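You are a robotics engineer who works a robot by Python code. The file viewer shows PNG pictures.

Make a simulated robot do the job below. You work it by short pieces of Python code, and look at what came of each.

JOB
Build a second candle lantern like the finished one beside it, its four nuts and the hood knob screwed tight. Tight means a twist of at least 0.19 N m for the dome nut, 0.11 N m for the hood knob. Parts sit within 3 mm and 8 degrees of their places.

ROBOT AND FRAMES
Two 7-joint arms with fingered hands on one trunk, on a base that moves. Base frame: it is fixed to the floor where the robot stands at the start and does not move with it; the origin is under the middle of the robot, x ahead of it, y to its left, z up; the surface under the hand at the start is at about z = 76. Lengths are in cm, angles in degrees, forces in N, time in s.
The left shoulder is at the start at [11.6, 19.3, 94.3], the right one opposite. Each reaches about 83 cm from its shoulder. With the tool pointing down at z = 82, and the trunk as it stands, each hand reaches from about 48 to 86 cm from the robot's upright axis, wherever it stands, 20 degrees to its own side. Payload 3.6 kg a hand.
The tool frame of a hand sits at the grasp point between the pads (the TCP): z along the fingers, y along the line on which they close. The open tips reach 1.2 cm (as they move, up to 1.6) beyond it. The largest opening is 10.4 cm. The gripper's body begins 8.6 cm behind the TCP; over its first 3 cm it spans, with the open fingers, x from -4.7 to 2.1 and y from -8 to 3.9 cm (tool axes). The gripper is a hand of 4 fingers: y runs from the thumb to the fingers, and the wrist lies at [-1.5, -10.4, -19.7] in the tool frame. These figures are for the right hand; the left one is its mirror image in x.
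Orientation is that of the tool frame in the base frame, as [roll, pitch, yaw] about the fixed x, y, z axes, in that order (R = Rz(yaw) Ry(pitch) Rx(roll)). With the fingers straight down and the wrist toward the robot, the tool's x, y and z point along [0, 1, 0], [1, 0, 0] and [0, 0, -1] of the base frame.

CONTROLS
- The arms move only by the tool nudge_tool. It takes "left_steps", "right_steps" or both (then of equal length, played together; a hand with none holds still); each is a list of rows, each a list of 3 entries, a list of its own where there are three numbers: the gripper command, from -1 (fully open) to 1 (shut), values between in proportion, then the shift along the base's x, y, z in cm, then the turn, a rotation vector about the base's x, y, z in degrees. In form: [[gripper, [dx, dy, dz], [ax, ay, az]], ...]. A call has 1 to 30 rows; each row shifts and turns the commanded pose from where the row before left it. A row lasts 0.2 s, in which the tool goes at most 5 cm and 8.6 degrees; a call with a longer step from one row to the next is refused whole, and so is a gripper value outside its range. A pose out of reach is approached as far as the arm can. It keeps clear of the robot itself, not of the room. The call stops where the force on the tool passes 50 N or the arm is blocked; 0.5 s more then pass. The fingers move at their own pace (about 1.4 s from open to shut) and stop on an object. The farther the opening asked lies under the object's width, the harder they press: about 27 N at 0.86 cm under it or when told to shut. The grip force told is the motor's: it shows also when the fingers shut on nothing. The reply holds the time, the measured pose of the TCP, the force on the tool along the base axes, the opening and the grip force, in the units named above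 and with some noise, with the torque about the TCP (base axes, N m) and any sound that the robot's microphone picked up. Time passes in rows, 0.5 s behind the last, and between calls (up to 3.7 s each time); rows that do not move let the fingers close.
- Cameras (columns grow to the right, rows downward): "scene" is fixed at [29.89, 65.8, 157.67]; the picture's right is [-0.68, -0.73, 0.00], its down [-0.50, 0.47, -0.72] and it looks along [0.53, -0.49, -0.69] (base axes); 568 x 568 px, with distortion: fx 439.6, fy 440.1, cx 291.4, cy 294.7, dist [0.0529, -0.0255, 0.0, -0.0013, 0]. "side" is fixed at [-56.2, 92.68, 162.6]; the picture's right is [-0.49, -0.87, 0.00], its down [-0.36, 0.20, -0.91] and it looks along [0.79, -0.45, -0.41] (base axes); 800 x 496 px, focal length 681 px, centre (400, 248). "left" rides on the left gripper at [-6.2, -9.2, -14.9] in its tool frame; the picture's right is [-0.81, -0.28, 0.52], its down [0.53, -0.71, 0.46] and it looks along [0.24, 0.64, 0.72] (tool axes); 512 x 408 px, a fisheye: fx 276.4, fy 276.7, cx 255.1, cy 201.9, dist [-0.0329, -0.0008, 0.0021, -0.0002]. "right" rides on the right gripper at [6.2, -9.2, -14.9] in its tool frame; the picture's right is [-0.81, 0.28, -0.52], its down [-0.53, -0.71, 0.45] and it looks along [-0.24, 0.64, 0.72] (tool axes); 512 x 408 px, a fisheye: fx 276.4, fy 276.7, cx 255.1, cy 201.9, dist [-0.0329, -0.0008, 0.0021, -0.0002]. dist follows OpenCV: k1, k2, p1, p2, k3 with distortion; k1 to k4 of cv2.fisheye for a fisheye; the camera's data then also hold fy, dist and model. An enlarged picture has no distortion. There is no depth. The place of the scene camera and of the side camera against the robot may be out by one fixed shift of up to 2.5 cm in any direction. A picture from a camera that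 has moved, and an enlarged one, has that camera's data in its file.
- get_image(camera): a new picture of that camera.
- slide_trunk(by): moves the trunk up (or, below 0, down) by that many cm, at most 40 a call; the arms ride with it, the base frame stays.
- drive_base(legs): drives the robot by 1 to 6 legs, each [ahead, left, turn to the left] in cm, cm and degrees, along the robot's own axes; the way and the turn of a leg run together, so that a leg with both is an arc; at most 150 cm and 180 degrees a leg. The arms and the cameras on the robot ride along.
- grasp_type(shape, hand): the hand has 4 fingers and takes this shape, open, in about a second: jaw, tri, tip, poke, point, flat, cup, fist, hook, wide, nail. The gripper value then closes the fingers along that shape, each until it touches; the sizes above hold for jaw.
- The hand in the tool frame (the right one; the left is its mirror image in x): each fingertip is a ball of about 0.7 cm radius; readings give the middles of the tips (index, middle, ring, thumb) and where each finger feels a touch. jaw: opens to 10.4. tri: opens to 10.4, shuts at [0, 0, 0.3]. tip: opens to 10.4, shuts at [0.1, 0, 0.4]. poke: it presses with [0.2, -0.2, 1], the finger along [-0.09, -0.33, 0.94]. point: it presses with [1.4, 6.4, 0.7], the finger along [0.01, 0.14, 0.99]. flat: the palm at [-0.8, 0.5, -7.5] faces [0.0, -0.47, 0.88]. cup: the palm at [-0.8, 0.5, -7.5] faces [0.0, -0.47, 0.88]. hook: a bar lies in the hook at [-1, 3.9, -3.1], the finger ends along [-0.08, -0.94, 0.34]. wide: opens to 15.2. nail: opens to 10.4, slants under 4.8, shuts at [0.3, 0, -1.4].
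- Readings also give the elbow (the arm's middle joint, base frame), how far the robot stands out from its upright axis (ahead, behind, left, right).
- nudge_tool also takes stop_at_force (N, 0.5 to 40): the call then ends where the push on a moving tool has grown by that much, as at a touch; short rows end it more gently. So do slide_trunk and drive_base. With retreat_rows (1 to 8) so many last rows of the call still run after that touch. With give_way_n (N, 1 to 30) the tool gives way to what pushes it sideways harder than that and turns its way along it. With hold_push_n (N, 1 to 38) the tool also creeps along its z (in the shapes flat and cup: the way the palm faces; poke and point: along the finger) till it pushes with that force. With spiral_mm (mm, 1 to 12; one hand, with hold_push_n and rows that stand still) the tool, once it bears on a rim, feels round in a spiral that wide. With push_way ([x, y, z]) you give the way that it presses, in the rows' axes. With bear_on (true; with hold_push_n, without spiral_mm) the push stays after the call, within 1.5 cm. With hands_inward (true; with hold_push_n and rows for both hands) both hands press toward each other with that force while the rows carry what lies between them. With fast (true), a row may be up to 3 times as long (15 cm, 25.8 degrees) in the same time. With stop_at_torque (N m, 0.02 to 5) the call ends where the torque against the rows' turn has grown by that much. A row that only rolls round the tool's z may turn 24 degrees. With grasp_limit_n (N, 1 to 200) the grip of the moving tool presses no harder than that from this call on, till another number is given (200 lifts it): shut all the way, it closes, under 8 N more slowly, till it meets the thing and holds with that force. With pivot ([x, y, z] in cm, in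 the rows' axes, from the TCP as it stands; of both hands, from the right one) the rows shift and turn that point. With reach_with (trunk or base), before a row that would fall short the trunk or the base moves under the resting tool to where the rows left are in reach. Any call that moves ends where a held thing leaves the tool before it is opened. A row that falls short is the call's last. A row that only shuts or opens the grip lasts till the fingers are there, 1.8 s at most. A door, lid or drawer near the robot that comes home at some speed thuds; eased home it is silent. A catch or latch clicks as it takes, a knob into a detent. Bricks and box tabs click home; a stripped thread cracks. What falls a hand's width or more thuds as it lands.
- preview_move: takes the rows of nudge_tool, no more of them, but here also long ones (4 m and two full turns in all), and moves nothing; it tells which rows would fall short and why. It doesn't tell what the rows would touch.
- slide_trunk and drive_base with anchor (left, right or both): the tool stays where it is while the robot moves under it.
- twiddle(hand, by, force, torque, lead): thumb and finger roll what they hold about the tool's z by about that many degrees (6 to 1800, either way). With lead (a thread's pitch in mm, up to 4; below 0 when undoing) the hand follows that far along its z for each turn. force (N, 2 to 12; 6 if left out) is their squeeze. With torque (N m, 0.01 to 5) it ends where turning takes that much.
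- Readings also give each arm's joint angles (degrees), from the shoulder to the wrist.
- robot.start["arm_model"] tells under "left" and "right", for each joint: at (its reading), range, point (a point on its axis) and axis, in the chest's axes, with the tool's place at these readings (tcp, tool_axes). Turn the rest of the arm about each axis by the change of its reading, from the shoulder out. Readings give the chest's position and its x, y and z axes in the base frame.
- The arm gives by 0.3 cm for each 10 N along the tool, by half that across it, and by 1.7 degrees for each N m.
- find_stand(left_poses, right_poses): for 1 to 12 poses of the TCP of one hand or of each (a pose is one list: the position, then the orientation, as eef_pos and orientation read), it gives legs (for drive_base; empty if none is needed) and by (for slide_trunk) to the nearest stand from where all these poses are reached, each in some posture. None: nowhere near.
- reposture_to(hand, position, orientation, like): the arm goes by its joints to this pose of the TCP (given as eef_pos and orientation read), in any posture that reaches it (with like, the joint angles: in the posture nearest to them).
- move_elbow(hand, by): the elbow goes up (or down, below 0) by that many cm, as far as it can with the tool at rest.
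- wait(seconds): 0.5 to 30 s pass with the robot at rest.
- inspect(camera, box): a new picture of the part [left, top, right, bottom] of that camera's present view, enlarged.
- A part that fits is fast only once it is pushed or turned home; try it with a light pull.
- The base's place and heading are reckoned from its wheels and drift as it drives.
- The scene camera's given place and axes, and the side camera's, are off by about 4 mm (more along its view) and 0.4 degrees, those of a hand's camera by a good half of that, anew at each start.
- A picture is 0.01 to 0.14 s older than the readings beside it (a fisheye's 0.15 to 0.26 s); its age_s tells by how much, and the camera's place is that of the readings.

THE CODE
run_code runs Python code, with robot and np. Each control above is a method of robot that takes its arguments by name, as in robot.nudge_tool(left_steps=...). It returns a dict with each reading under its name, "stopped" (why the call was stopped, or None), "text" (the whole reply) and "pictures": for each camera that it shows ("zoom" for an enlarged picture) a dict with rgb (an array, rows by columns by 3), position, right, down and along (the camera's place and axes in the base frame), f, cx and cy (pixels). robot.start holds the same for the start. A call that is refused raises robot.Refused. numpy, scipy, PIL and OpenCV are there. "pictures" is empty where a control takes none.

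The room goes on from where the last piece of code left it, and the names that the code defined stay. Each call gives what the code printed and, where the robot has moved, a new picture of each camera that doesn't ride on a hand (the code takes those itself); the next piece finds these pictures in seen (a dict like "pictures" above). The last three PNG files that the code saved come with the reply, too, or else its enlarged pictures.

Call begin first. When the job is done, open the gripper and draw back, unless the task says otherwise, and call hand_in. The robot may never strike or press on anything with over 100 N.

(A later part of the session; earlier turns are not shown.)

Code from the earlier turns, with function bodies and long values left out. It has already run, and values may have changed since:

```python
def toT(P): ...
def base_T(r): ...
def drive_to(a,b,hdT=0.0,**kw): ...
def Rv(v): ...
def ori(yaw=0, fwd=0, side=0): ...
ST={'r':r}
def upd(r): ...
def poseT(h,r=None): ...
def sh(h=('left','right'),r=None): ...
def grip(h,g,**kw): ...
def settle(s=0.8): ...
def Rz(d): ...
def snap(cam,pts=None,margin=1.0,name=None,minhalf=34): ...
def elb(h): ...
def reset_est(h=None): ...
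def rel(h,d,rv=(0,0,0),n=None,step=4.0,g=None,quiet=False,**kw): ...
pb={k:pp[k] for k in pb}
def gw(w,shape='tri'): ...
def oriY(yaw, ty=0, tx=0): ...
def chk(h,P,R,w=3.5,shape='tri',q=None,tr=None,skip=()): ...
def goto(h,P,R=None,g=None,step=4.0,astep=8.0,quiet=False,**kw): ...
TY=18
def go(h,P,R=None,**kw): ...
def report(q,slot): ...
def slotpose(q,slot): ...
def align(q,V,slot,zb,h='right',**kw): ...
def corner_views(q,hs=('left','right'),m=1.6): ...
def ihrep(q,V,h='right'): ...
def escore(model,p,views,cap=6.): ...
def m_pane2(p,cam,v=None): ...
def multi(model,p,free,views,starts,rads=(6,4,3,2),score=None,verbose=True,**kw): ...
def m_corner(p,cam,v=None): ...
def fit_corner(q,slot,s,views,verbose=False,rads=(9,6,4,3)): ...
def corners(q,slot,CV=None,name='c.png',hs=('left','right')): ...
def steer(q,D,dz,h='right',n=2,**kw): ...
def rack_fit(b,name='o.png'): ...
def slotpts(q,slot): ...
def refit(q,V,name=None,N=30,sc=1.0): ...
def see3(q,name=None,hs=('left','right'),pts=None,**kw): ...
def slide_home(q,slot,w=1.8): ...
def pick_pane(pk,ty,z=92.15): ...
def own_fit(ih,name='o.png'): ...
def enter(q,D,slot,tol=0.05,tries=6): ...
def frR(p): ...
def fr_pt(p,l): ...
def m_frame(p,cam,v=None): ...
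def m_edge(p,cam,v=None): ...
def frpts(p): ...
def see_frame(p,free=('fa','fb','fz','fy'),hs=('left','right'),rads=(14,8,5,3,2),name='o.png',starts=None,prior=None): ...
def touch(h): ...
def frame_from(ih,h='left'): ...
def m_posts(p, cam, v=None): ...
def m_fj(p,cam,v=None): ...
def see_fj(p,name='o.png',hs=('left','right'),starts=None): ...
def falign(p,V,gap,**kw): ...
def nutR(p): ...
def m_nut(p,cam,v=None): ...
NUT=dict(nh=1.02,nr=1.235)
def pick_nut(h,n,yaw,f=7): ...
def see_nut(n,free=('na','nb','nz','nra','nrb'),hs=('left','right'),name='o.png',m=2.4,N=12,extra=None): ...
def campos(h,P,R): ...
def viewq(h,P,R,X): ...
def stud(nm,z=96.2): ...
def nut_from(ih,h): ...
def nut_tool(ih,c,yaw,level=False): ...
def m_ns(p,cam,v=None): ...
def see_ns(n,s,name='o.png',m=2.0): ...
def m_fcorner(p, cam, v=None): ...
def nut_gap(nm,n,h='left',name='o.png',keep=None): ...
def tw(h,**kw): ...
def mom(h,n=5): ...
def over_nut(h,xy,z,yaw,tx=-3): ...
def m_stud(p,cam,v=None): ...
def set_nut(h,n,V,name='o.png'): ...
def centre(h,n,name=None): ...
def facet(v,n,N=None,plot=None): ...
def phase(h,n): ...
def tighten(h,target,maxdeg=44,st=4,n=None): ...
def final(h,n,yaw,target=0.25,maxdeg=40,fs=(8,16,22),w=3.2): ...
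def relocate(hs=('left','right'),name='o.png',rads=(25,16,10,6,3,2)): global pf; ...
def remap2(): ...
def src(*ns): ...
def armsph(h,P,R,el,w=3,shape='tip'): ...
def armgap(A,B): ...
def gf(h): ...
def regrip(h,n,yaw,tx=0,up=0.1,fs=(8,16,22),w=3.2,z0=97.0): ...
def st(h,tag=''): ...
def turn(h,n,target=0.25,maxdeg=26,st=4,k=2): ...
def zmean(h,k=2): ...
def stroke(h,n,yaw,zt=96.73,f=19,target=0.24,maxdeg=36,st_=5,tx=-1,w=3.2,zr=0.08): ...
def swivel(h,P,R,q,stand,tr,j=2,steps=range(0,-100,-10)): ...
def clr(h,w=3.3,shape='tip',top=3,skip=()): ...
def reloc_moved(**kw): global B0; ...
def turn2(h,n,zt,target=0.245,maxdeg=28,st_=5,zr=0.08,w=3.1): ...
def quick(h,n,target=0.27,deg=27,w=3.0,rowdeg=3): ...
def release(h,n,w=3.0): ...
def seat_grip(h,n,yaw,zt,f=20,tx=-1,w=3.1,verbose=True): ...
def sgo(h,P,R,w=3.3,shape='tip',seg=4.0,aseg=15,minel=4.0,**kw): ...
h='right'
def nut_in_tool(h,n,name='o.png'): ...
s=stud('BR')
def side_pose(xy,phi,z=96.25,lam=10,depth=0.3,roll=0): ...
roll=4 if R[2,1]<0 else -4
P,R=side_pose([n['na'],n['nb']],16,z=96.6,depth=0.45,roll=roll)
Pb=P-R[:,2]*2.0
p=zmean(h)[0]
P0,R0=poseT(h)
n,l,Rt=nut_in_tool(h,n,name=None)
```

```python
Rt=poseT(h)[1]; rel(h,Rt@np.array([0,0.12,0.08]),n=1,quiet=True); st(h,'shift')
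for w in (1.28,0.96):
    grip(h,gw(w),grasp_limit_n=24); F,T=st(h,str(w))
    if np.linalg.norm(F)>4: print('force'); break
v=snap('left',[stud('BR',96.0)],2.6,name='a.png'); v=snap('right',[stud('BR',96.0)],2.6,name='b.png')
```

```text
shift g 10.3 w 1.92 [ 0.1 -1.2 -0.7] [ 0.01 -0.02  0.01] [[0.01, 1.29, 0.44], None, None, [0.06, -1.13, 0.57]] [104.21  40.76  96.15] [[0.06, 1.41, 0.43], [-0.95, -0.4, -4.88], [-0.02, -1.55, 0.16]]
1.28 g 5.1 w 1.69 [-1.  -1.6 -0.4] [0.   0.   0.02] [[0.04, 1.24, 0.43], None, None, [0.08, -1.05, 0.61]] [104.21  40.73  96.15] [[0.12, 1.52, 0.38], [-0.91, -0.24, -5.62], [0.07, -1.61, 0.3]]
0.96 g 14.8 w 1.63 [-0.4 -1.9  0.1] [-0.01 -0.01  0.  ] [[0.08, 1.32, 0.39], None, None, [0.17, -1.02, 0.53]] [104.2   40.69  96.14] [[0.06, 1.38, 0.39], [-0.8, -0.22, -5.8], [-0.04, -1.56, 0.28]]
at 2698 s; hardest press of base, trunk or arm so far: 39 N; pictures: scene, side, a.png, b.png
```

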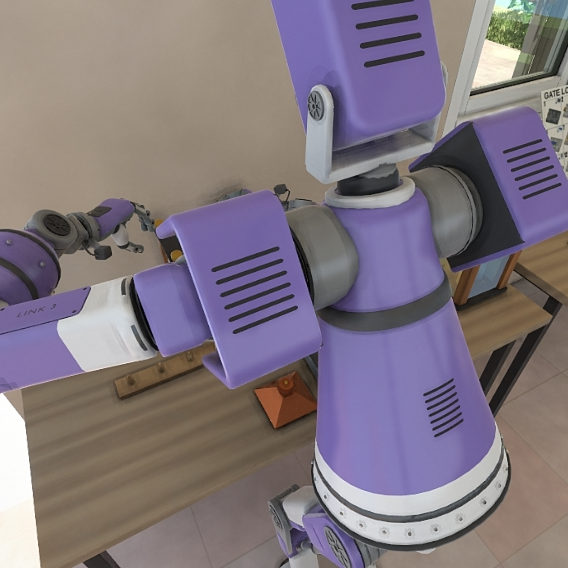

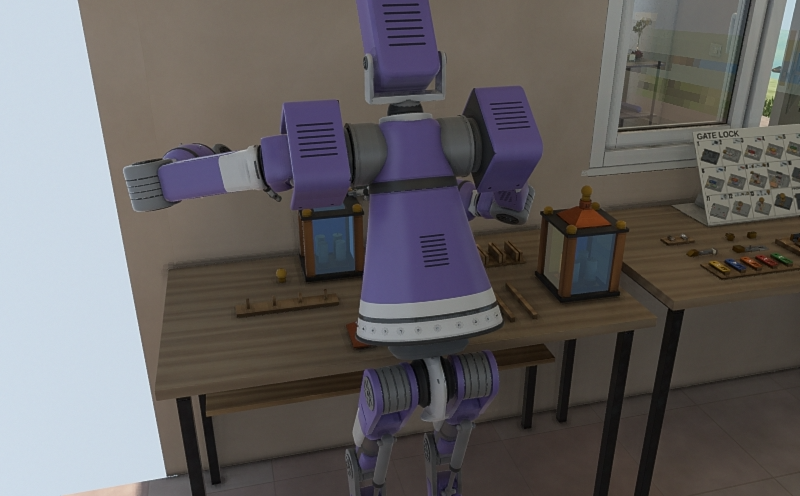

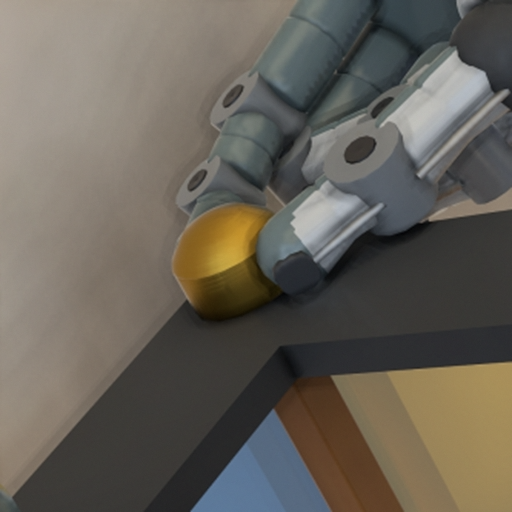

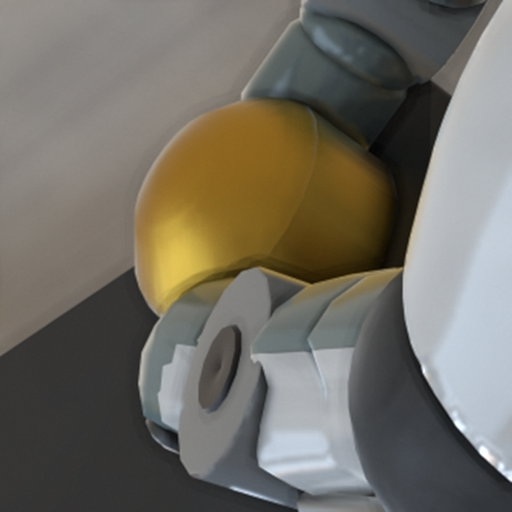

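```python
grip(h,gw(0.62),grasp_limit_n=22); F,T=st(h,'0.62')
def turn3(h,n,target=0.26,maxdeg=24,st_=4,piv=(0,0.1,0.5)):
    p0=zmean(h)[0]; tot=0; last=0; best=0
    while tot<maxdeg:
        s_=st_ if last<target-0.05 else st_*0.6
        Rt=poseT(h)[1]; pv=Rt@np.array(piv); d=pv-Rz(-s_)@pv
        r=rel(h,d,[0,0,-s_],n=2,quiet=True,stop_at_torque=0.2); tot+=s_; m0=toT(r[h+'_moment'])[2]
        p,F,M=zmean(h); pv=poseT(h)[1]@np.array(piv); Mn=M[2]-np.cross(pv/100,F)[2]; last=Mn; T=touch(h); best=max(best,last); tp=ST['r'][h+'_fingertips']
        print('%.0f deg  Mnut %.3f Mz %.3f (%.2f) F'%(tot,Mn,M[2],m0),F.round(1),'g',gf(h),'dp',(p-p0).round(2),T and [T[i] for i in(0,3)],'tips',tp[0],tp[3],'ph',phase(h,n),r['stopped'] or '',[l for l in (r['text']+'\n'+ST['r']['text']).split('\n') if 'sound' in l or 'heard' in l])
        if Mn>target or not T or not T[0] or not T[3] or np.linalg.norm(F)>5.5 or (best>0.12 and last<best-0.08): break
    return best
if T and T[0] and T[3] and np.linalg.norm(F)<4: t=turn3(h,n)
v=snap('left',[stud('BR',96.0)],2.6,name='a.png'); v=snap('right',[stud('BR',96.0)],2.6,name='b.png'); print(clr(h,2,'tip'),elb(h))
```

```text
0.62 g 19.3 w 1.39 [-2.  -2.9 -0.9] [-0.01 -0.01  0.03] [[-0.02, 1.33, 0.48], None, None, [0.12, -0.99, 0.44]] [104.22  40.61  96.23] [[0.03, 1.3, 0.32], [-0.8, -0.22, -5.8], [-0.04, -1.45, 0.28]]
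4 deg  Mnut 0.032 Mz 0.035 (0.08) F [-3.3 -4.3 -0. ] g 19.1 dp [-0.03  0.02 -0.01] [[0.01, 1.26, 0.52], [0.03, -0.98, 0.46]] tips [0.03, 1.31, 0.32] [-0.04, -1.45, 0.28] ph 0.8(0.003,32)  []
8 deg  Mnut 0.066 Mz 0.065 (-0.03) F [-2.7 -4.1  0. ] g 18.7 dp [ 0.04  0.12 -0.12] [[0.02, 1.24, 0.51], [0.08, -0.96, 0.41]] tips [0.03, 1.31, 0.32] [0.03, -1.52, 0.24] ph 11.0(0.002,42)  []
12 deg  Mnut 0.030 Mz 0.030 (0.05) F [-3.4 -4.2 -0. ] g 17.4 dp [-0.04  0.17 -0.15] [[0.1, 1.23, 0.55], [0.16, -1.09, 0.49]] tips [0.07, 1.27, 0.4] [-0.05, -1.49, 0.29] ph 7.2(0.002,32)  []
16 deg  Mnut -0.028 Mz -0.040 (0.00) F [-3.5 -7.1  1.6] g 13.4 dp [-0.14 -0.1   0.03] [[-0.13, 1.03, 0.67], [-0.25, -1.04, 0.6]] tips [0.07, 1.11, 0.24] [-0.08, -1.01, 0.21] ph 11.8(0.005,28)  []
[(-0.4, 'rodBR', 24), (0.2, 'top', 23), (2.5, 'wall', 25)] [61.79 11.8  98.82]
at 2708 s; hardest press of base, trunk or arm so far: 39 N; pictures: scene, side, a.png, b.png
```

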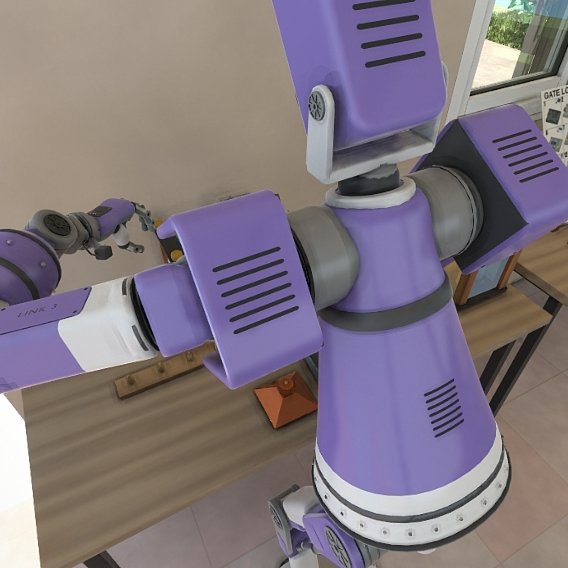

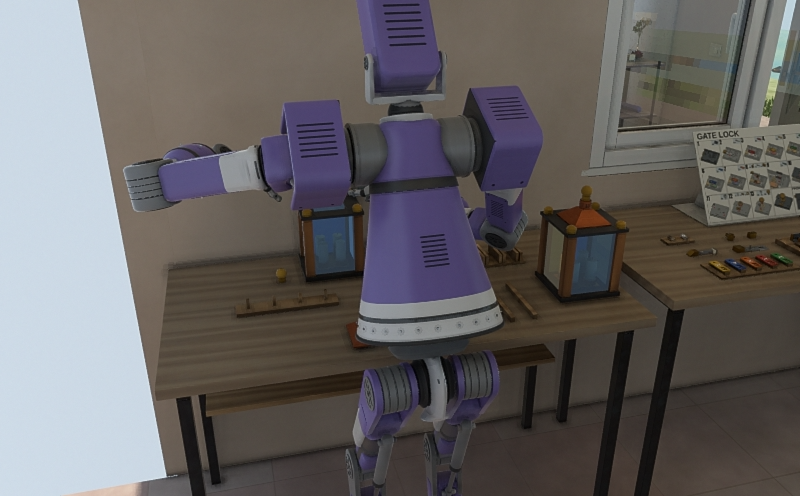

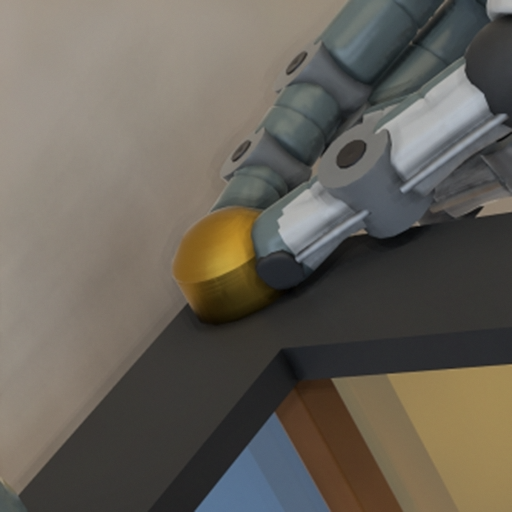

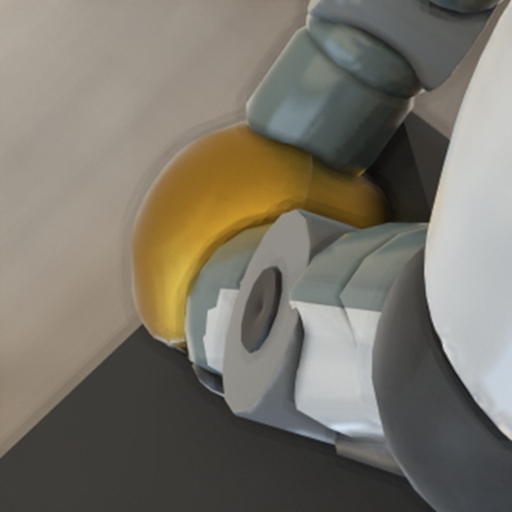

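```python
grip(h,gw(3.2),grasp_limit_n=7); settle(0.5); Rt=poseT(h)[1]
r=rel(h,np.array([0,0,0.3])-Rt[:,2]*1.0,n=4,stop_at_force=3,quiet=True); r=rel(h,[-0.5,0,4.5],n=5,stop_at_force=3); settle(0.6); reset_est(h)
sgo(h,np.array([101,40,104.]),oriY(-25,60,0),step=2,astep=6)
sgo(h,np.array([99,38,106.]),oriY(-15,20,0),step=2,astep=6)
r=upd(robot.move_elbow(hand=h,by=10)); reset_est(h); sh(h); print(elb(h))
sgo(h,np.array([93,30,106.]),ori(25,0,5),step=3,astep=6)
r=upd(robot.move_elbow(hand=h,by=6)); reset_est(h); sh(h); print(elb(h)); settle(0.5)
V=reloc_moved(); s=stud('BR'); print(s,pb['a'],pb['b'],pb['yaw'])
```

```text
right t=2714 stop None T [103.15  40.12 101.17] rv [ 78.3 -21.3 -28.5] F [-0.5  0.8  1.6] M [-0.01  0.01  0.01] w 3.52 f 0.1 j [ 52  27 -49  99 -16 -33 142]
right [100.95  40.03 103.98] [ 71  37 -62 108  15 -49 121] [ 67.77   4.72 108.96] [(4.7, 'wall', 25), (6.1, 'rodBR', 24), (7.8, 'top', 23)]
right [ 99.04  37.97 105.9 ] [ 98  31 -74 102  46 -80  90] [ 73.86   7.43 119.08] [(5.9, 'wall', 26), (8.1, 'rodBR', 24), (9.1, 'rodFR', 23)]
right t=2721 stop None T [ 99.06  37.96 105.9 ] rv [ 19.9  -2.4 -15.1] F [-0.4 -0.1 -0.2] M [-0.01 -0.    0.  ] w 3.52 f 0.0 j [ 122   31 -106  103   58  -62  105]
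[ 73.9    7.31 129.43]
right [ 92.88  30.02 106.1 ] [ 127   49 -112  113   72  -46   50] [ 67.65  -0.96 130.51] [(11.3, 'wall', 12), (12.3, 'rodFR', 24), (12.9, 'top', 24)]
right t=2725 stop None T [ 92.9   29.99 106.1 ] rv [ 4.9 -1.  24.8] F [-0.2 -0.8  0. ] M [ 0.04 -0.01  0.02] w 3.53 f 0.0 j [ 145   43 -133  114   76  -33   56]
[ 67.58   1.7  136.35]
a=98.038(0.05) b=48.287(0.06) yaw=-1.283(0.08) fa=97.933(0.05) fb=48.323(0.06) fz=95.287(0.03) fy=-1.235(0.13) | n,med [(421, 0.58), (473, 0.54)]
moved [ 0.22 -0.05  0.  ] 1.2408205079021655
[104.68  41.34  96.2 ] 98.03754736867106 48.286551327341016 -1.2828499372679936
at 2725 s; hardest press of base, trunk or arm so far: 39 N; pictures: scene, side, o.png
```

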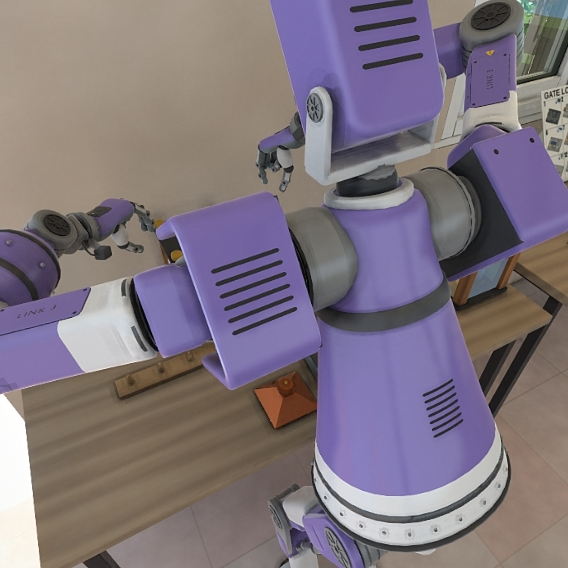

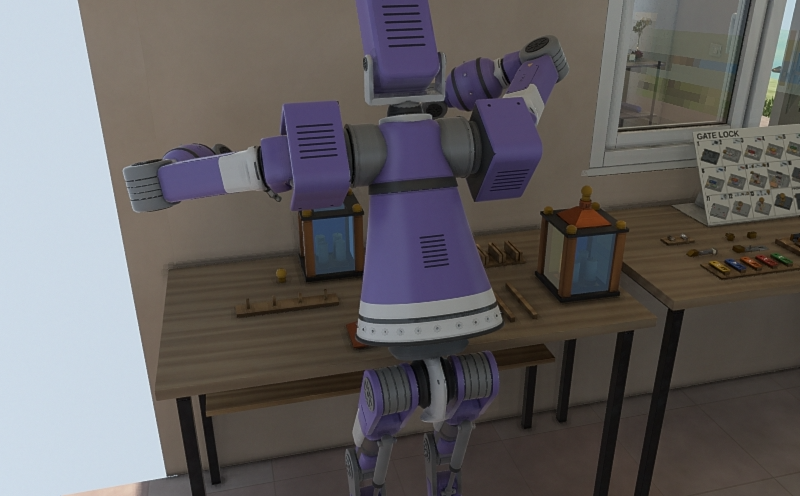

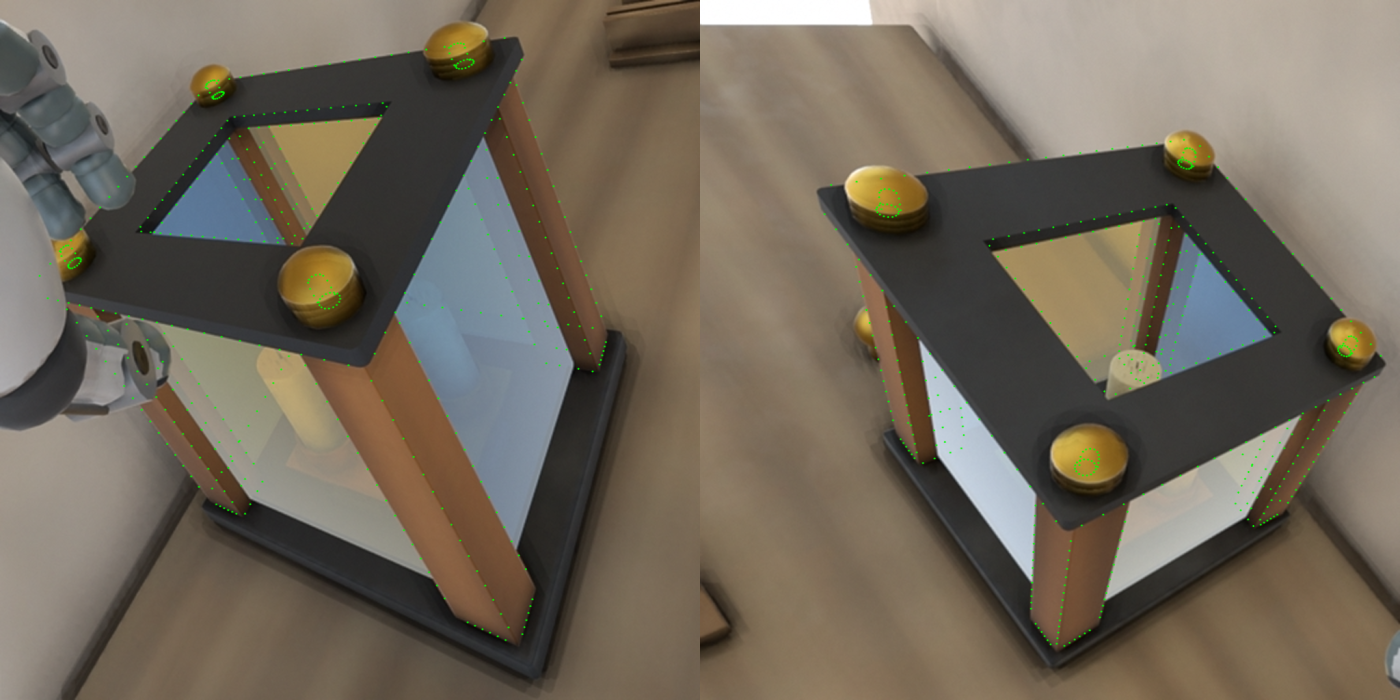

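```python
sgo('right',np.array([86,36,104.]),ori(10,15,0),step=3); 
r=upd(drive_to(41.5,34.5,anchor='both')); settle(); reset_est(); STAND=tuple(base_T(ST['r'])); print(STAND,elb('right'),clr('right',3.3,'tip'))
sgo('right',np.array([83.5,35,99.]),ori(0,35,0),step=2.5)
V=relocate(name=None); s=stud('BR'); print(s)
h='left'; grip(h,gw(3.1),grasp_limit_n=7); go(h,[95,52,105],ori(0)); go(h,[97,46,104],ori(30)); go(h,[100,43,103],ori(58),astep=6)
def over_nut(h,xy,z,yaw,tx=-3):
    R=oriY(yaw,TY[h],tx); sx=1 if h=='right' else -1
    off=R@np.array([0.05*sx,-0.02,0.3]); return np.array([xy[0]-off[0],xy[1]-off[1],z]),R
TY={'left':3.5,'right':-3.5}
n=dict(NUT,na=s[0],nb=s[1],nz=95.38,nra=0,nrb=0)
for y in(63,60,40,35): print(y,chk(h,*over_nut(h,s,96.7,y,-1),3.0,'tri',skip=('rodBR','top')))
P,R=over_nut(h,[n['na'],n['nb']],99.0,58,-1); go(h,P,R,step=1.2,stop_at_force=3); settle(0.6); sh(h)
n,V=see_nut(n,name='o.png',m=2.4); print(n); n=dict(n,nra=0,nrb=0)
```

```text
right [ 86.04  36.04 104.1 ] [ 132   33 -121  137   35  -76  109] [ 72.91   6.57 132.91] [(7.5, 'rodFR', 24), (8.9, 'top', 24), (16.2, 'rodBR', 24)]
drive None [41.32 34.38  0.  ]
(np.float64(41.310761829407696), np.float64(34.36809359091586), 0.0) [ 75.51   6.82 132.46] [(7.3, 'rodFR', 24), (8.8, 'top', 24), (16.2, 'rodBR', 24)]
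right [83.5  34.92 98.98] [ 109   10 -126  132    8 -114  130] [ 77.39  11.74 122.83] [(6.6, 'rodFR', 24), (7.0, 'top', 24), (17.9, 'rodBR', 24)]
a=98.010(0.05) b=48.160(0.06) yaw=-1.396(0.09) fa=97.841(0.05) fb=48.258(0.06) fz=95.375(0.03) fy=-1.385(0.16) | n,med [(420, 0.5), (409, 0.45)]
[104.64  41.2   96.2 ]
63 (0.0, [100, -3, -88, 40, 46, -98, 104], [(0.7, 'wall', 0), (7.2, 'rodBL', 30), (9.9, 'rodFR', 33)])
60 (0.01, [100, -1, -88, 44, 46, -97, 103], [(1.2, 'wall', 26), (7.3, 'rodBL', 30), (10.0, 'rodFR', 33)])
40 (0.0, [101, 9, -90, 63, 45, -90, 94], [(0.4, 'wall', 26), (8.4, 'rodBL', 30), (9.2, 'rodFR', 22)])
35 (0.0, [101, 12, -90, 66, 44, -88, 91], [(0.2, 'wall', 30), (8.7, 'rodBL', 30), (9.0, 'rodFR', 22)])
left t=2742 stop None T [104.65  41.23  98.87] rv [ 3.8  0.8 57.7] F [-0.4  0.1  0. ] M [ 0.03  0.01 -0.03] w 3.13 f 0.1 j [ 101    2  -87   50   46 -100  103]
score 2.00 {'na': 104.73, 'nb': 41.18, 'nz': 95.43, 'nra': -1.14, 'nrb': 1.34}
{'nra': np.float64(-1.13855814515763), 'nrb': np.float64(1.338409447543967), 'nh': 1.02, 'nr': 1.235, 'na': np.float64(104.72774955028204), 'nb': np.float64(41.181588264928365), 'nz': np.float64(95.42502088120352)}
at 2741 s; hardest press of base, trunk or arm so far: 39 N; pictures: scene, side, o.png
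```

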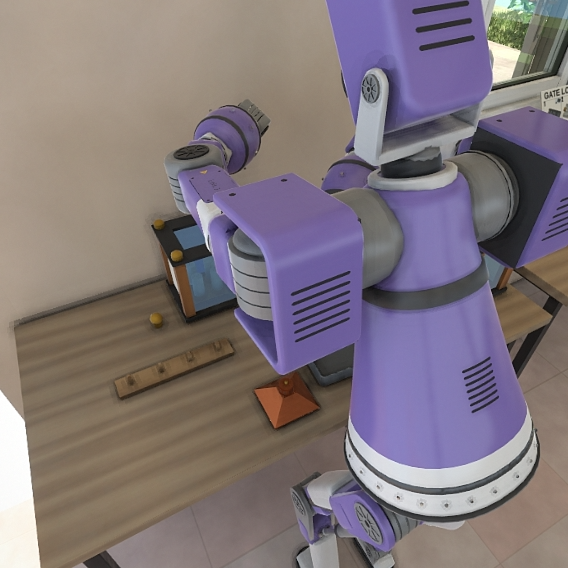

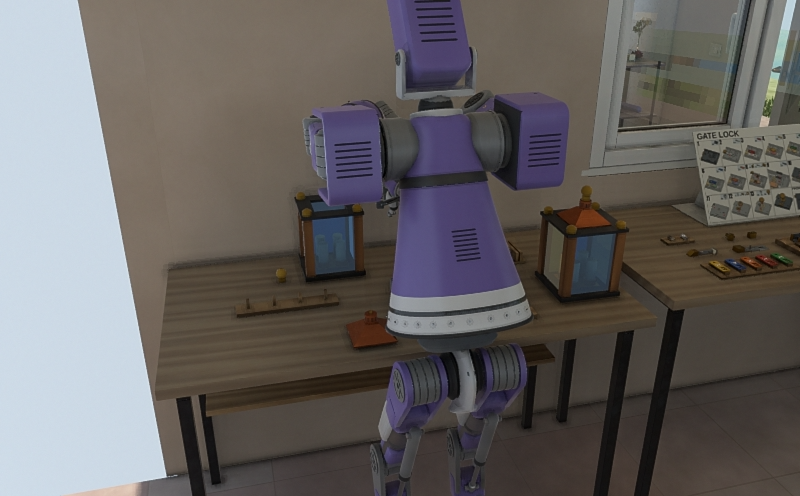

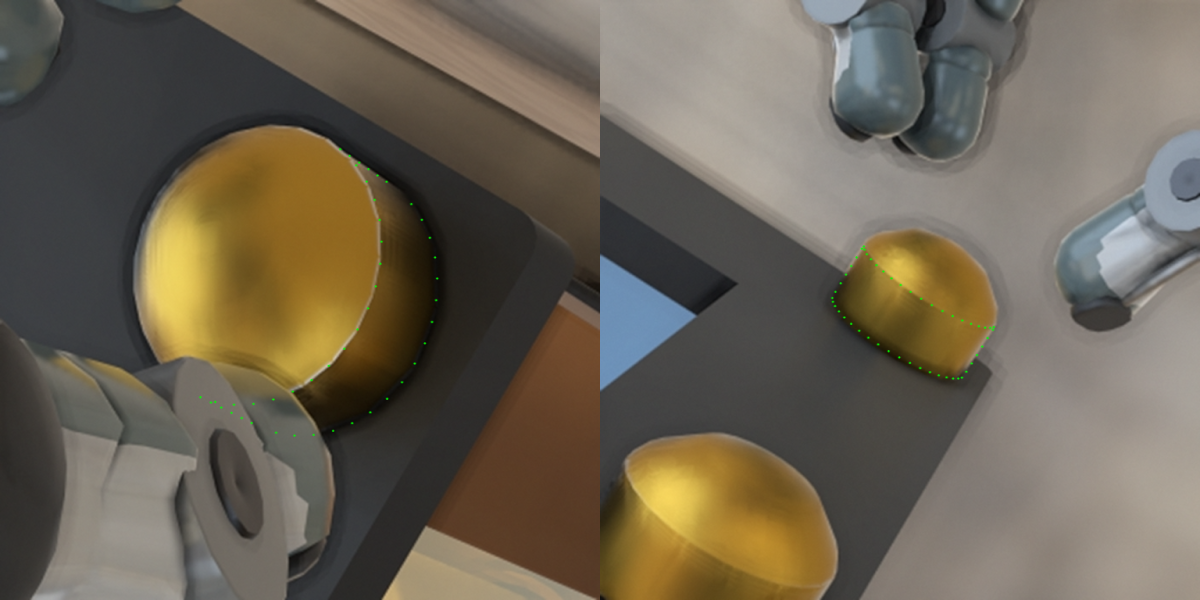

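```python
for k in range(2):
    n,ok=seat_grip(h,n,62,96.68,f=16 if k==0 else 19,tx=-1)
    if ok: t=turn2(h,n,96.66,target=0.265,maxdeg=24,st_=6,w=2.8)
```

```text
phase before 13.5(0.008,151)
open [104.63  41.17  96.7 ] [0.02 0.01 0.  ]
7 g 7.2 w 2.02 [-0.5  0.9  0. ] [-0.01 -0.02  0.  ] [[-0.63, 1.26, 0.41], [0.71, 1.23, 0.25], None, [0.01, -1.13, 0.19]] [104.81  41.24  96.68] [[-0.88, 1.57, 0.43], [0.72, 1.72, 0.4], [-0.02, -1.72, 0.22]]
13 g 12.6 w 1.84 [ 0.4 -0.4  0. ] [-0.01 -0.04 -0.02] [[-0.51, 1.21, 0.36], [0.73, 1.22, 0.22], None, [0.02, -1.13, 0.26]] [104.82  41.22  96.67] [[-0.93, 1.54, 0.42], [0.89, 1.6, 0.33], [0.05, -1.62, 0.32]]
16 g 16.3 w 1.73 [ 1.6 -1.6 -0.2] [-0.01 -0.04 -0.05] [[-0.64, 1.24, 0.33], [0.72, 1.23, 0.19], None, [-0.03, -1.08, 0.17]] [104.79  41.21  96.67] [[-0.93, 1.54, 0.42], [1.02, 1.58, 0.44], [0.05, -1.62, 0.32]]
6 deg  Mz 0.020 (0.04) F [ 2.2 -1.3  0.1] g 16.0 dp [-0.11 -0.04 -0.1 ] [[-0.55, 1.1, 0.28], [0.6, 1.2, 0.27], [0.17, -1.11, 0.18]] th [0.17, -1.63, 0.16] ph 12.2(0.009,89)  []
12 deg  Mz 0.020 (0.05) F [ 2.4 -0.3  0.4] g 16.0 dp [-0.13 -0.04 -0.09] [[-0.62, 1.1, 0.28], [0.58, 1.25, 0.15], [0.09, -1.07, 0.11]] th [0.17, -1.63, 0.16] ph 3.0(0.010,95)  []
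18 deg  Mz 0.035 (0.10) F [-1.3  0.1 -3. ] g 15.8 dp [-0.13 -0.04 -0.05] [[-0.65, 1.28, 0.39], [0.75, 1.21, 0.32], [-0.02, -1.1, 0.25]] th [-0.04, -1.62, 0.21] ph 14.2(0.008,91)  []
24 deg  Mz 0.050 (0.06) F [-2.4 -0.9 -5. ] g 15.5 dp [-0.18 -0.05 -0.02] [[-0.61, 1.2, 0.31], [0.65, 1.21, 0.29], [0.01, -1.09, 0.18]] th [-0.11, -1.62, 0.21] ph 8.2(0.008,89)  []
released, phase 8.8(0.006,162)
phase before 8.2(0.006,163)
open [104.69  41.12  96.71] [ 0.05 -0.01  0.  ]
7 g 5.0 w 1.86 [ 1.3 -0.9  0.1] [ 0.01 -0.01  0.01] [[-0.59, 1.21, 0.17], [0.66, 1.26, 0.38], None, [0.07, -1.09, 0.09]] [104.71  41.1   96.66] [[-0.88, 1.6, 0.4], [0.86, 1.65, 0.45], [-0.01, -1.73, 0.24]]
13 g 9.1 w 1.84 [ 0.6 -1.  -0.4] [ 0.    0.   -0.02] [[-0.63, 1.15, 0.27], [0.74, 1.25, 0.28], None, [0.04, -1.16, 0.22]] [104.67  41.18  96.65] [[-0.88, 1.6, 0.4], [0.86, 1.65, 0.45], [-0.01, -1.6, 0.34]]
19 g 13.2 w 1.83 [ 1.1 -2.1 -0.4] [-0.03 -0.   -0.02] [[-0.61, 1.17, 0.19], [0.74, 1.18, 0.35], None, [-0.01, -1.09, 0.15]] [104.7   41.17  96.62] [[-0.76, 1.47, 0.39], [0.95, 1.65, 0.3], [-0.01, -1.6, 0.34]]
6 deg  Mz 0.045 (0.09) F [ 0.6 -1.4  1.3] g 18.8 dp [-0.03 -0.02 -0.03] [[-0.6, 1.21, 0.29], [0.76, 1.19, 0.25], [0.08, -1.07, 0.2]] th [0.0, -1.54, 0.27] ph 9.0(0.009,90)  []
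12 deg  Mz 0.035 (0.02) F [-1.3 -0.3 -0.4] g 13.1 dp [-0.04  0.02 -0.04] [[-0.69, 1.06, 0.33], [0.51, 1.15, 0.97], [-0.01, -1.11, 0.22]] th [-0.08, -1.36, 0.19] ph 1.0(0.004,75)  []
18 deg  Mz 0.045 (0.07) F [-1.5 -2.3  0. ] g 19.5 dp [-0.03  0.02 -0.04] [[-0.82, 1.01, 0.3], [0.65, 1.25, 1.02], [-0.15, -1.11, 0.25]] th [-0.08, -1.22, 0.17] ph 13.8(0.002,66)  []
24 deg  Mz 0.075 (0.07) F [-1.7 -3.2 -0.6] g 19.2 dp [-0.03  0.01 -0.04] [[-0.86, 1.03, 0.33], [0.66, 1.19, 0.94], [-0.06, -1.1, 0.17]] th [-0.08, -1.22, 0.17] ph 0.2(0.003,65)  []
released, phase 8.0(0.006,154)
at 2795 s; hardest press of base, trunk or arm so far: 39 N; pictures: scene, side, 4664_zoom.png, 4669_zoom.png, 4673_zoom.png
```

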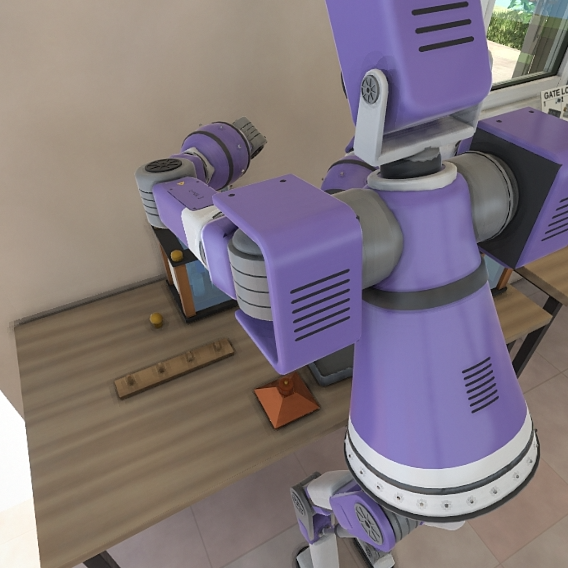

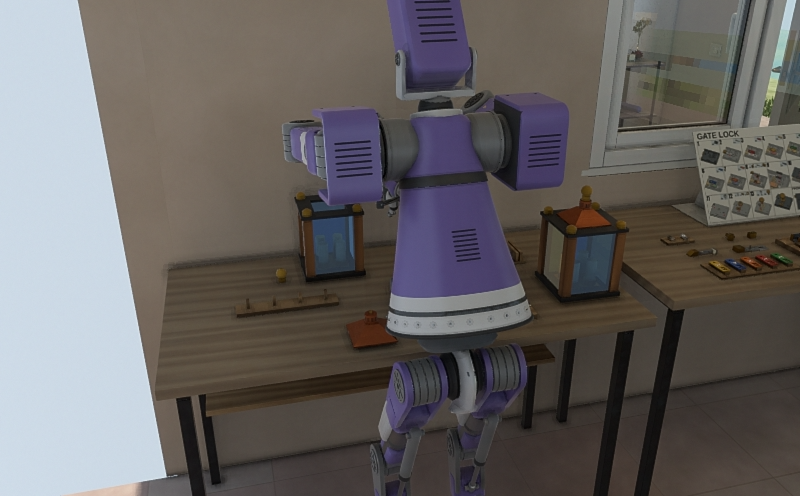

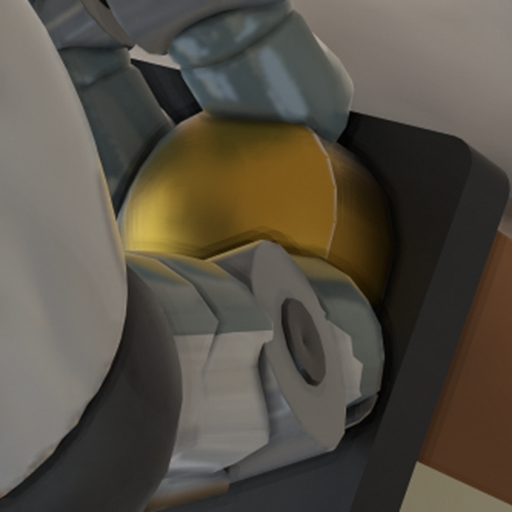

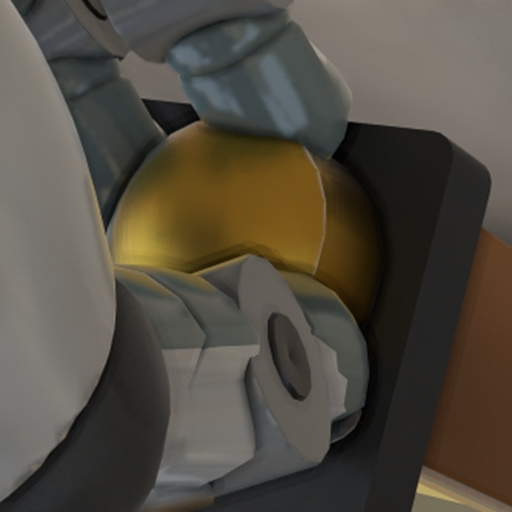

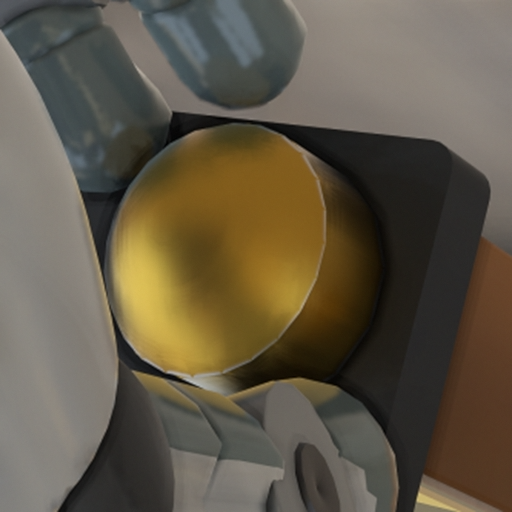

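```python
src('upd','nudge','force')
for k in range(2):
    n,ok=seat_grip(h,n,62,96.68,f=16,tx=-1)
    if ok: t=turn2(h,n,96.64,target=0.265,maxdeg=24,st_=6,w=2.8)
```

```text
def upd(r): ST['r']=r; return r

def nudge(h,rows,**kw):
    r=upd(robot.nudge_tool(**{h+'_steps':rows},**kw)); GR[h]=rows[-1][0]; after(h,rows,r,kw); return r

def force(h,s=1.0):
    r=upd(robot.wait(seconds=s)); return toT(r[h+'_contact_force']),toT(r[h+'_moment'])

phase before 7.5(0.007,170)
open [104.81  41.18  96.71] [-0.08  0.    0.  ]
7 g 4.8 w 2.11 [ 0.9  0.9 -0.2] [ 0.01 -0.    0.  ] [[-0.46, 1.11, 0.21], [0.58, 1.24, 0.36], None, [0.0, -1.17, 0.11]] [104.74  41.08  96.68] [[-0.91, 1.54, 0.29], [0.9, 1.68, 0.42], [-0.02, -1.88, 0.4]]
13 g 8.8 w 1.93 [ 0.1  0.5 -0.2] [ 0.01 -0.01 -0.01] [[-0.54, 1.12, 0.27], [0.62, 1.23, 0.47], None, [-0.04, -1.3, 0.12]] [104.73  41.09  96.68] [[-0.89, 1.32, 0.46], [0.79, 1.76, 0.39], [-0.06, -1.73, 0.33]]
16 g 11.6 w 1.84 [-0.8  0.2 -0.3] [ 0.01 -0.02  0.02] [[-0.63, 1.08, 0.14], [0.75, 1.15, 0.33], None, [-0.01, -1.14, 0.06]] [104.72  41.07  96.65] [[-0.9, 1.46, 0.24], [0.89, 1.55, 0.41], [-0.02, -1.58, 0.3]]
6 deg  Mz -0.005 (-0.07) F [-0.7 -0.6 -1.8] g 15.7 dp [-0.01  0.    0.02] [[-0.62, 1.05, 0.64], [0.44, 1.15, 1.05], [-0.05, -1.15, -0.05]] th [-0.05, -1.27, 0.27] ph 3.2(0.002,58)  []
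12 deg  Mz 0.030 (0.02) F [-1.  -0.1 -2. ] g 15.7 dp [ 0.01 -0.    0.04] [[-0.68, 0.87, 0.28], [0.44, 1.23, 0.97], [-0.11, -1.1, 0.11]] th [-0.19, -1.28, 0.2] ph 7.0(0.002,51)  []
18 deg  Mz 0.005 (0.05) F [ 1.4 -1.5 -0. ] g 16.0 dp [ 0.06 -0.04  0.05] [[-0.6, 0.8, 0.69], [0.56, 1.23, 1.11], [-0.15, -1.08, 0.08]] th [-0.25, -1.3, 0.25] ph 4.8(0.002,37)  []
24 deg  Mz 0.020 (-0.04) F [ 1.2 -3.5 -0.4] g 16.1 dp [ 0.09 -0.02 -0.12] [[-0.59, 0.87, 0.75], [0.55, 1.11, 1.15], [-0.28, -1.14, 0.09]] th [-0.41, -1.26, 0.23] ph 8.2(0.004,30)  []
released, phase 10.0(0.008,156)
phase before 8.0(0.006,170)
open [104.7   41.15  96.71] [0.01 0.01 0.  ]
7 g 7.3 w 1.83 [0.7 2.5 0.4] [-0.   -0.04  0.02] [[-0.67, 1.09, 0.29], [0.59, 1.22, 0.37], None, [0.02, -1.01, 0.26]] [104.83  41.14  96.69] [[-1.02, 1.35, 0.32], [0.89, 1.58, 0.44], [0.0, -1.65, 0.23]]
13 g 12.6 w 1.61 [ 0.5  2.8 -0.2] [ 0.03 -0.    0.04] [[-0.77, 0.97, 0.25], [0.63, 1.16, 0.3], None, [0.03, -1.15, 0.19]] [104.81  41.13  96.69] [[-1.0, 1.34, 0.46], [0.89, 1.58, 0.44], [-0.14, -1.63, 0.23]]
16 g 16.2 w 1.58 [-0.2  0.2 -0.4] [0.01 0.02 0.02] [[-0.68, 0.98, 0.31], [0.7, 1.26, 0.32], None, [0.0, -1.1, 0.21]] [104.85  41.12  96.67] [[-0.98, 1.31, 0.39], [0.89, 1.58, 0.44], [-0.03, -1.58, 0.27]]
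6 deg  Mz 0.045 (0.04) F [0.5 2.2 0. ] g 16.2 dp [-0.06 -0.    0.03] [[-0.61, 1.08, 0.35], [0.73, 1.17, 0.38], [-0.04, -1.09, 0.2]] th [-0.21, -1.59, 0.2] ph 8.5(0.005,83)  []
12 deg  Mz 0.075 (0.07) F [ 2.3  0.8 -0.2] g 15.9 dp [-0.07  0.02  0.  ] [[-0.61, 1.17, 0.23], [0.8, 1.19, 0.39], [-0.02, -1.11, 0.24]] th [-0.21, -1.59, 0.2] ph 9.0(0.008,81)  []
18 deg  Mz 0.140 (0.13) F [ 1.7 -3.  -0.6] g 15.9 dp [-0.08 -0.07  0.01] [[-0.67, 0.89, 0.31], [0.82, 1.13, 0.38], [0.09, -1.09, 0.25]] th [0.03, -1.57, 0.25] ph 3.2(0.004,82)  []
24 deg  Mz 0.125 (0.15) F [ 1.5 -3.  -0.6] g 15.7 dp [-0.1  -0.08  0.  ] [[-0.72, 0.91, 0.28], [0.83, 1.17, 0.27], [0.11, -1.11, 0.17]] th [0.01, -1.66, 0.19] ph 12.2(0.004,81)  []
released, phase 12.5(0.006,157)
at 2850 s; hardest press of base, trunk or arm so far: 39 N; pictures: scene, side, 4794_zoom.png, 4799_zoom.png, 4803_zoom.png
```

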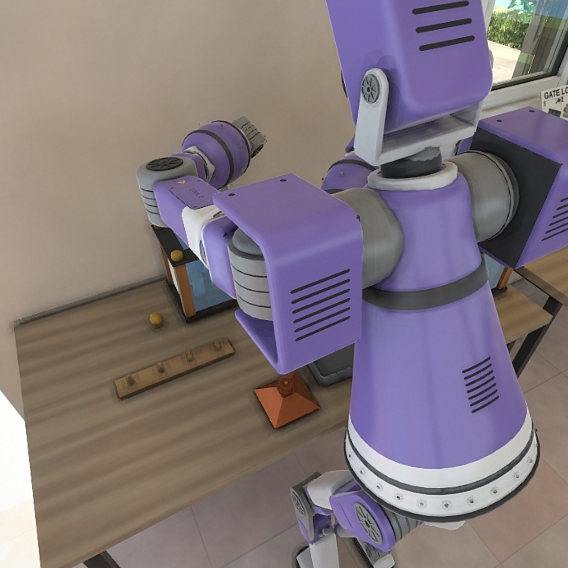

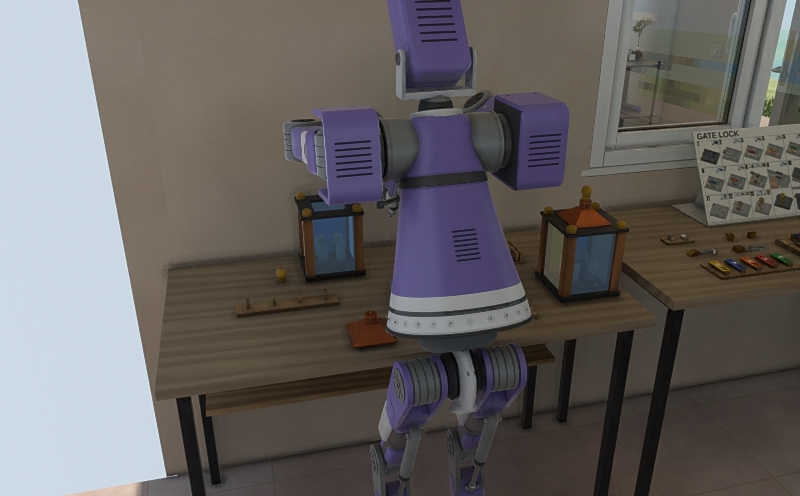

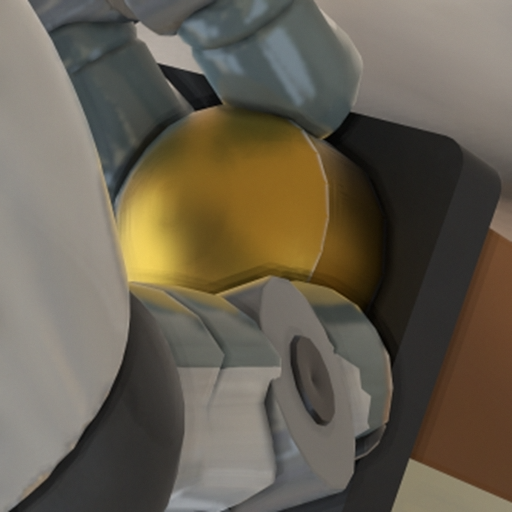

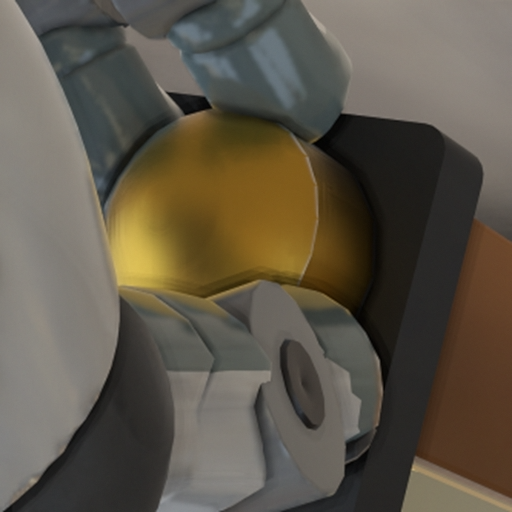

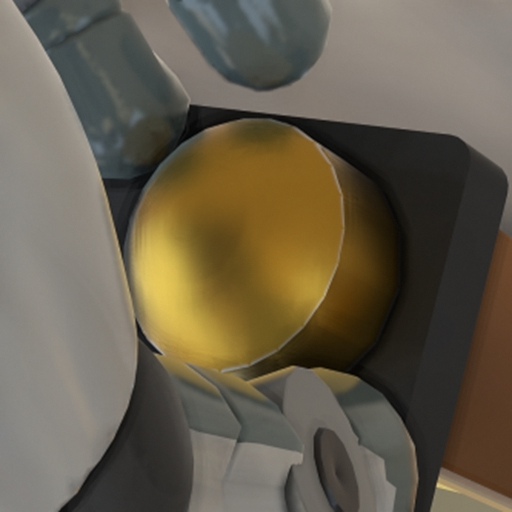

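```python
_KNOWN=('time_s','left_','right_','trunk','robot x','stands','chest','hardest','stops so far','left joints','right joints','fingers rolled','strokes')
def upd(r):
    ST['r']=r
    for l in r['text'].split('\n'):
        if any(k in l for k in('sound','heard','crack','thud','click','leant')): print('!!',l)
    return r
def seat_grip(h,n,yaw,zt,f=20,tx=-1,w=3.1,verbose=True):
    grip(h,gw(w),grasp_limit_n=7); settle(0.5)
    rel(h,[0,0,0.35],n=2,quiet=True); settle(0.6); reset_est(h)
    P,R=over_nut(h,[n['na'],n['nb']],zt+0.3,yaw,tx); r=goto(h,P,R,astep=6,step=1,quiet=True); settle(0.8); print('phase before',phase(h,n))
    import io,contextlib
    for it in range(5):
        with contextlib.redirect_stdout(io.StringIO()): n,d=centre(h,n)
        p0,F,_=zmean(h,3)
        if np.linalg.norm(F)>2: print('contact while open'); return n,False
        if np.linalg.norm(d)<0.1 and abs(p0[2]-zt)<0.04: break
        if it<4: rel(h,d*0.6+[0,0,(zt-p0[2])*0.65],n=3,quiet=True); settle(0.5)
    for tr_ in range(4):
        good=True
        for ff in (7,13,f):
            grip(h,1,grasp_limit_n=ff); F,M=mom(h,2); T=touch(h); tips=ST['r'][h+'_fingertips']
            if gf(h)<0.87*ff or not T or not T[0] or not T[1] or not T[3] or np.linalg.norm(F)>4.5 or max(T[i][2] for i in(0,3))>0.58 or T[1][2]>0.7 or abs(tips[3][0])>0.35:
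                print('  rejected at',ff,gf(h),F.round(1),T and T[3],poseT(h)[0][2].round(2)); grip(h,gw(w),grasp_limit_n=7); good=False; break
        if good: st(h,'grip'); return n,True
        z=zmean(h)[0][2]; rel(h,[0,0,np.clip((zt+0.02-z)*0.7,-0.06,0.08)],n=1,quiet=True)
    return n,False
for k in range(3):
    n,ok=seat_grip(h,n,62,96.70,f=19,tx=-1)
    if ok:
        t=turn2(h,n,96.68,target=0.265,maxdeg=25,st_=6,w=2.8)
        if t>0.25: break
```

```text
phase before 11.8(0.006,167)
  rejected at 7 5.8 [-0.2 -0.7 -0.2] [-0.04, -1.14, 0.29] 96.71
  rejected at 7 5.5 [-0.2  1.4  0.2] [-0.03, -1.11, 0.33] 96.7
grip g 19.0 w 1.5 [ 0.3 -3.4  0.2] [-0.03 -0.03 -0.06] [[-0.43, 1.2, 0.43], [0.76, 1.33, 0.21], None, [-0.01, -0.99, 0.31]] [104.79  40.96  96.52] [[-0.9, 1.4, 0.34], [0.85, 1.7, 0.4], [0.0, -1.49, 0.31]]
6 deg  Mz 0.080 (0.00) F [-7.5 -0.5  3.9] g 18.5 dp [-0.3   0.32  0.04] [[-0.74, 1.21, 0.56], [0.73, 1.02, 0.97], [-0.31, -1.04, 0.23]] th [-0.23, -1.23, 0.3] ph 4.8(0.005,74)  []
released, phase 2.0(0.007,170)
phase before 3.5(0.006,164)
  rejected at 7 7.6 [-1.7  2.4  0.1] [0.0, -1.06, 0.1] 96.61
  rejected at 19 19.2 [-0.5  1.7 -0.3] [-0.04, -1.06, 0.0] 96.58
  rejected at 19 18.6 [ 1.4  1.1 -0.3] [0.05, -1.11, 0.11] 96.55
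grip g 18.3 w 1.72 [ 2.3 -0.4  0.2] [-0.02 -0.02 -0.04] [[-0.62, 1.19, 0.34], [0.69, 1.22, 0.26], None, [0.04, -0.99, 0.24]] [104.74  41.08  96.72] [[-0.79, 1.49, 0.34], [1.06, 1.62, 0.43], [-0.07, -1.53, 0.23]]
6 deg  Mz 0.075 (0.06) F [2.8 0.5 0. ] g 18.8 dp [-0.14  0.11 -0.07] [[-0.7, 1.23, 0.32], [0.72, 1.21, 0.21], [-0.06, -0.94, 0.13]] th [-0.18, -1.44, 0.31] ph 8.5(0.009,88)  []
12 deg  Mz 0.105 (0.10) F [-0.1 -1.  -1. ] g 19.6 dp [-0.11  0.09 -0.06] [[-0.75, 1.24, 0.28], [0.56, 1.35, 0.26], [0.0, -1.1, 0.16]] th [0.01, -1.53, 0.34] ph 14.2(0.007,92)  []
18 deg  Mz 0.145 (0.15) F [-1.4 -0.3 -1.2] g 18.8 dp [-0.11  0.09 -0.04] [[-0.74, 1.13, 0.26], [0.61, 1.29, 0.26], [-0.02, -1.16, 0.18]] th [0.01, -1.53, 0.34] ph 10.5(0.009,93)  []
24 deg  Mz 0.175 (0.20) F [-1.6  0.4 -1.2] g 19.4 dp [-0.1   0.12 -0.04] [[-0.71, 1.1, 0.34], [0.55, 1.23, 0.36], [0.13, -1.11, 0.19]] th [0.02, -1.59, 0.23] ph 2.5(0.008,92)  []
30 deg  Mz 0.185 (0.15) F [-0.2  2.  -1. ] g 19.2 dp [-0.11  0.12 -0.04] [[-0.71, 1.06, 0.22], [0.57, 1.19, 0.4], [0.1, -1.06, 0.17]] th [0.02, -1.59, 0.23] ph 13.0(0.006,92)  []
released, phase 13.0(0.008,154)
phase before 13.5(0.006,170)
  rejected at 7 4.9 [0.7 0.5 0. ] [0.15, -1.07, 0.18] 96.68
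  rejected at 7 5.2 [0.8 1.2 0.2] [0.1, -1.07, 0.29] 96.72
grip g 18.6 w 1.7 [ 1.7 -1.8 -0.2] [-0.04  0.02  0.03] [[-0.68, 1.24, 0.21], [0.65, 1.36, 0.18], None, [-0.02, -1.13, 0.19]] [104.6   41.06  96.63] [[-0.96, 1.5, 0.24], [0.87, 1.61, 0.43], [0.07, -1.48, 0.26]]
6 deg  Mz 0.140 (0.10) F [ 0.7 -1.7 -0.7] g 18.8 dp [-0.04  0.01  0.02] [[-0.68, 1.19, 0.28], [0.68, 1.33, 0.21], [-0.08, -1.01, 0.29]] th [-0.06, -1.54, 0.28] ph 1.8(0.010,86)  []
12 deg  Mz 0.140 (0.12) F [-1.8  0.6  0.6] g 19.4 dp [-0.05  0.03  0.03] [[-0.7, 1.31, 0.3], [0.8, 1.17, 0.19], [0.06, -1.05, 0.14]] th [0.01, -1.57, 0.28] ph 2.5(0.009,92)  []
18 deg  Mz 0.015 (0.11) F [-3.   1.7  0.1] g 18.9 dp [ 0.09  0.18 -0.09] [[-0.64, 1.08, 0.39], [0.6, 1.04, 1.0], [0.43, -1.03, 0.09]] th [0.39, -1.19, 0.21] ph 13.5(0.003,93)  []
released, phase 12.8(0.007,159)
at 2981 s; hardest press of base, trunk or arm so far: 39 N; pictures: scene, side, 5081_zoom.png, 5086_zoom.png, 5090_zoom.png
```

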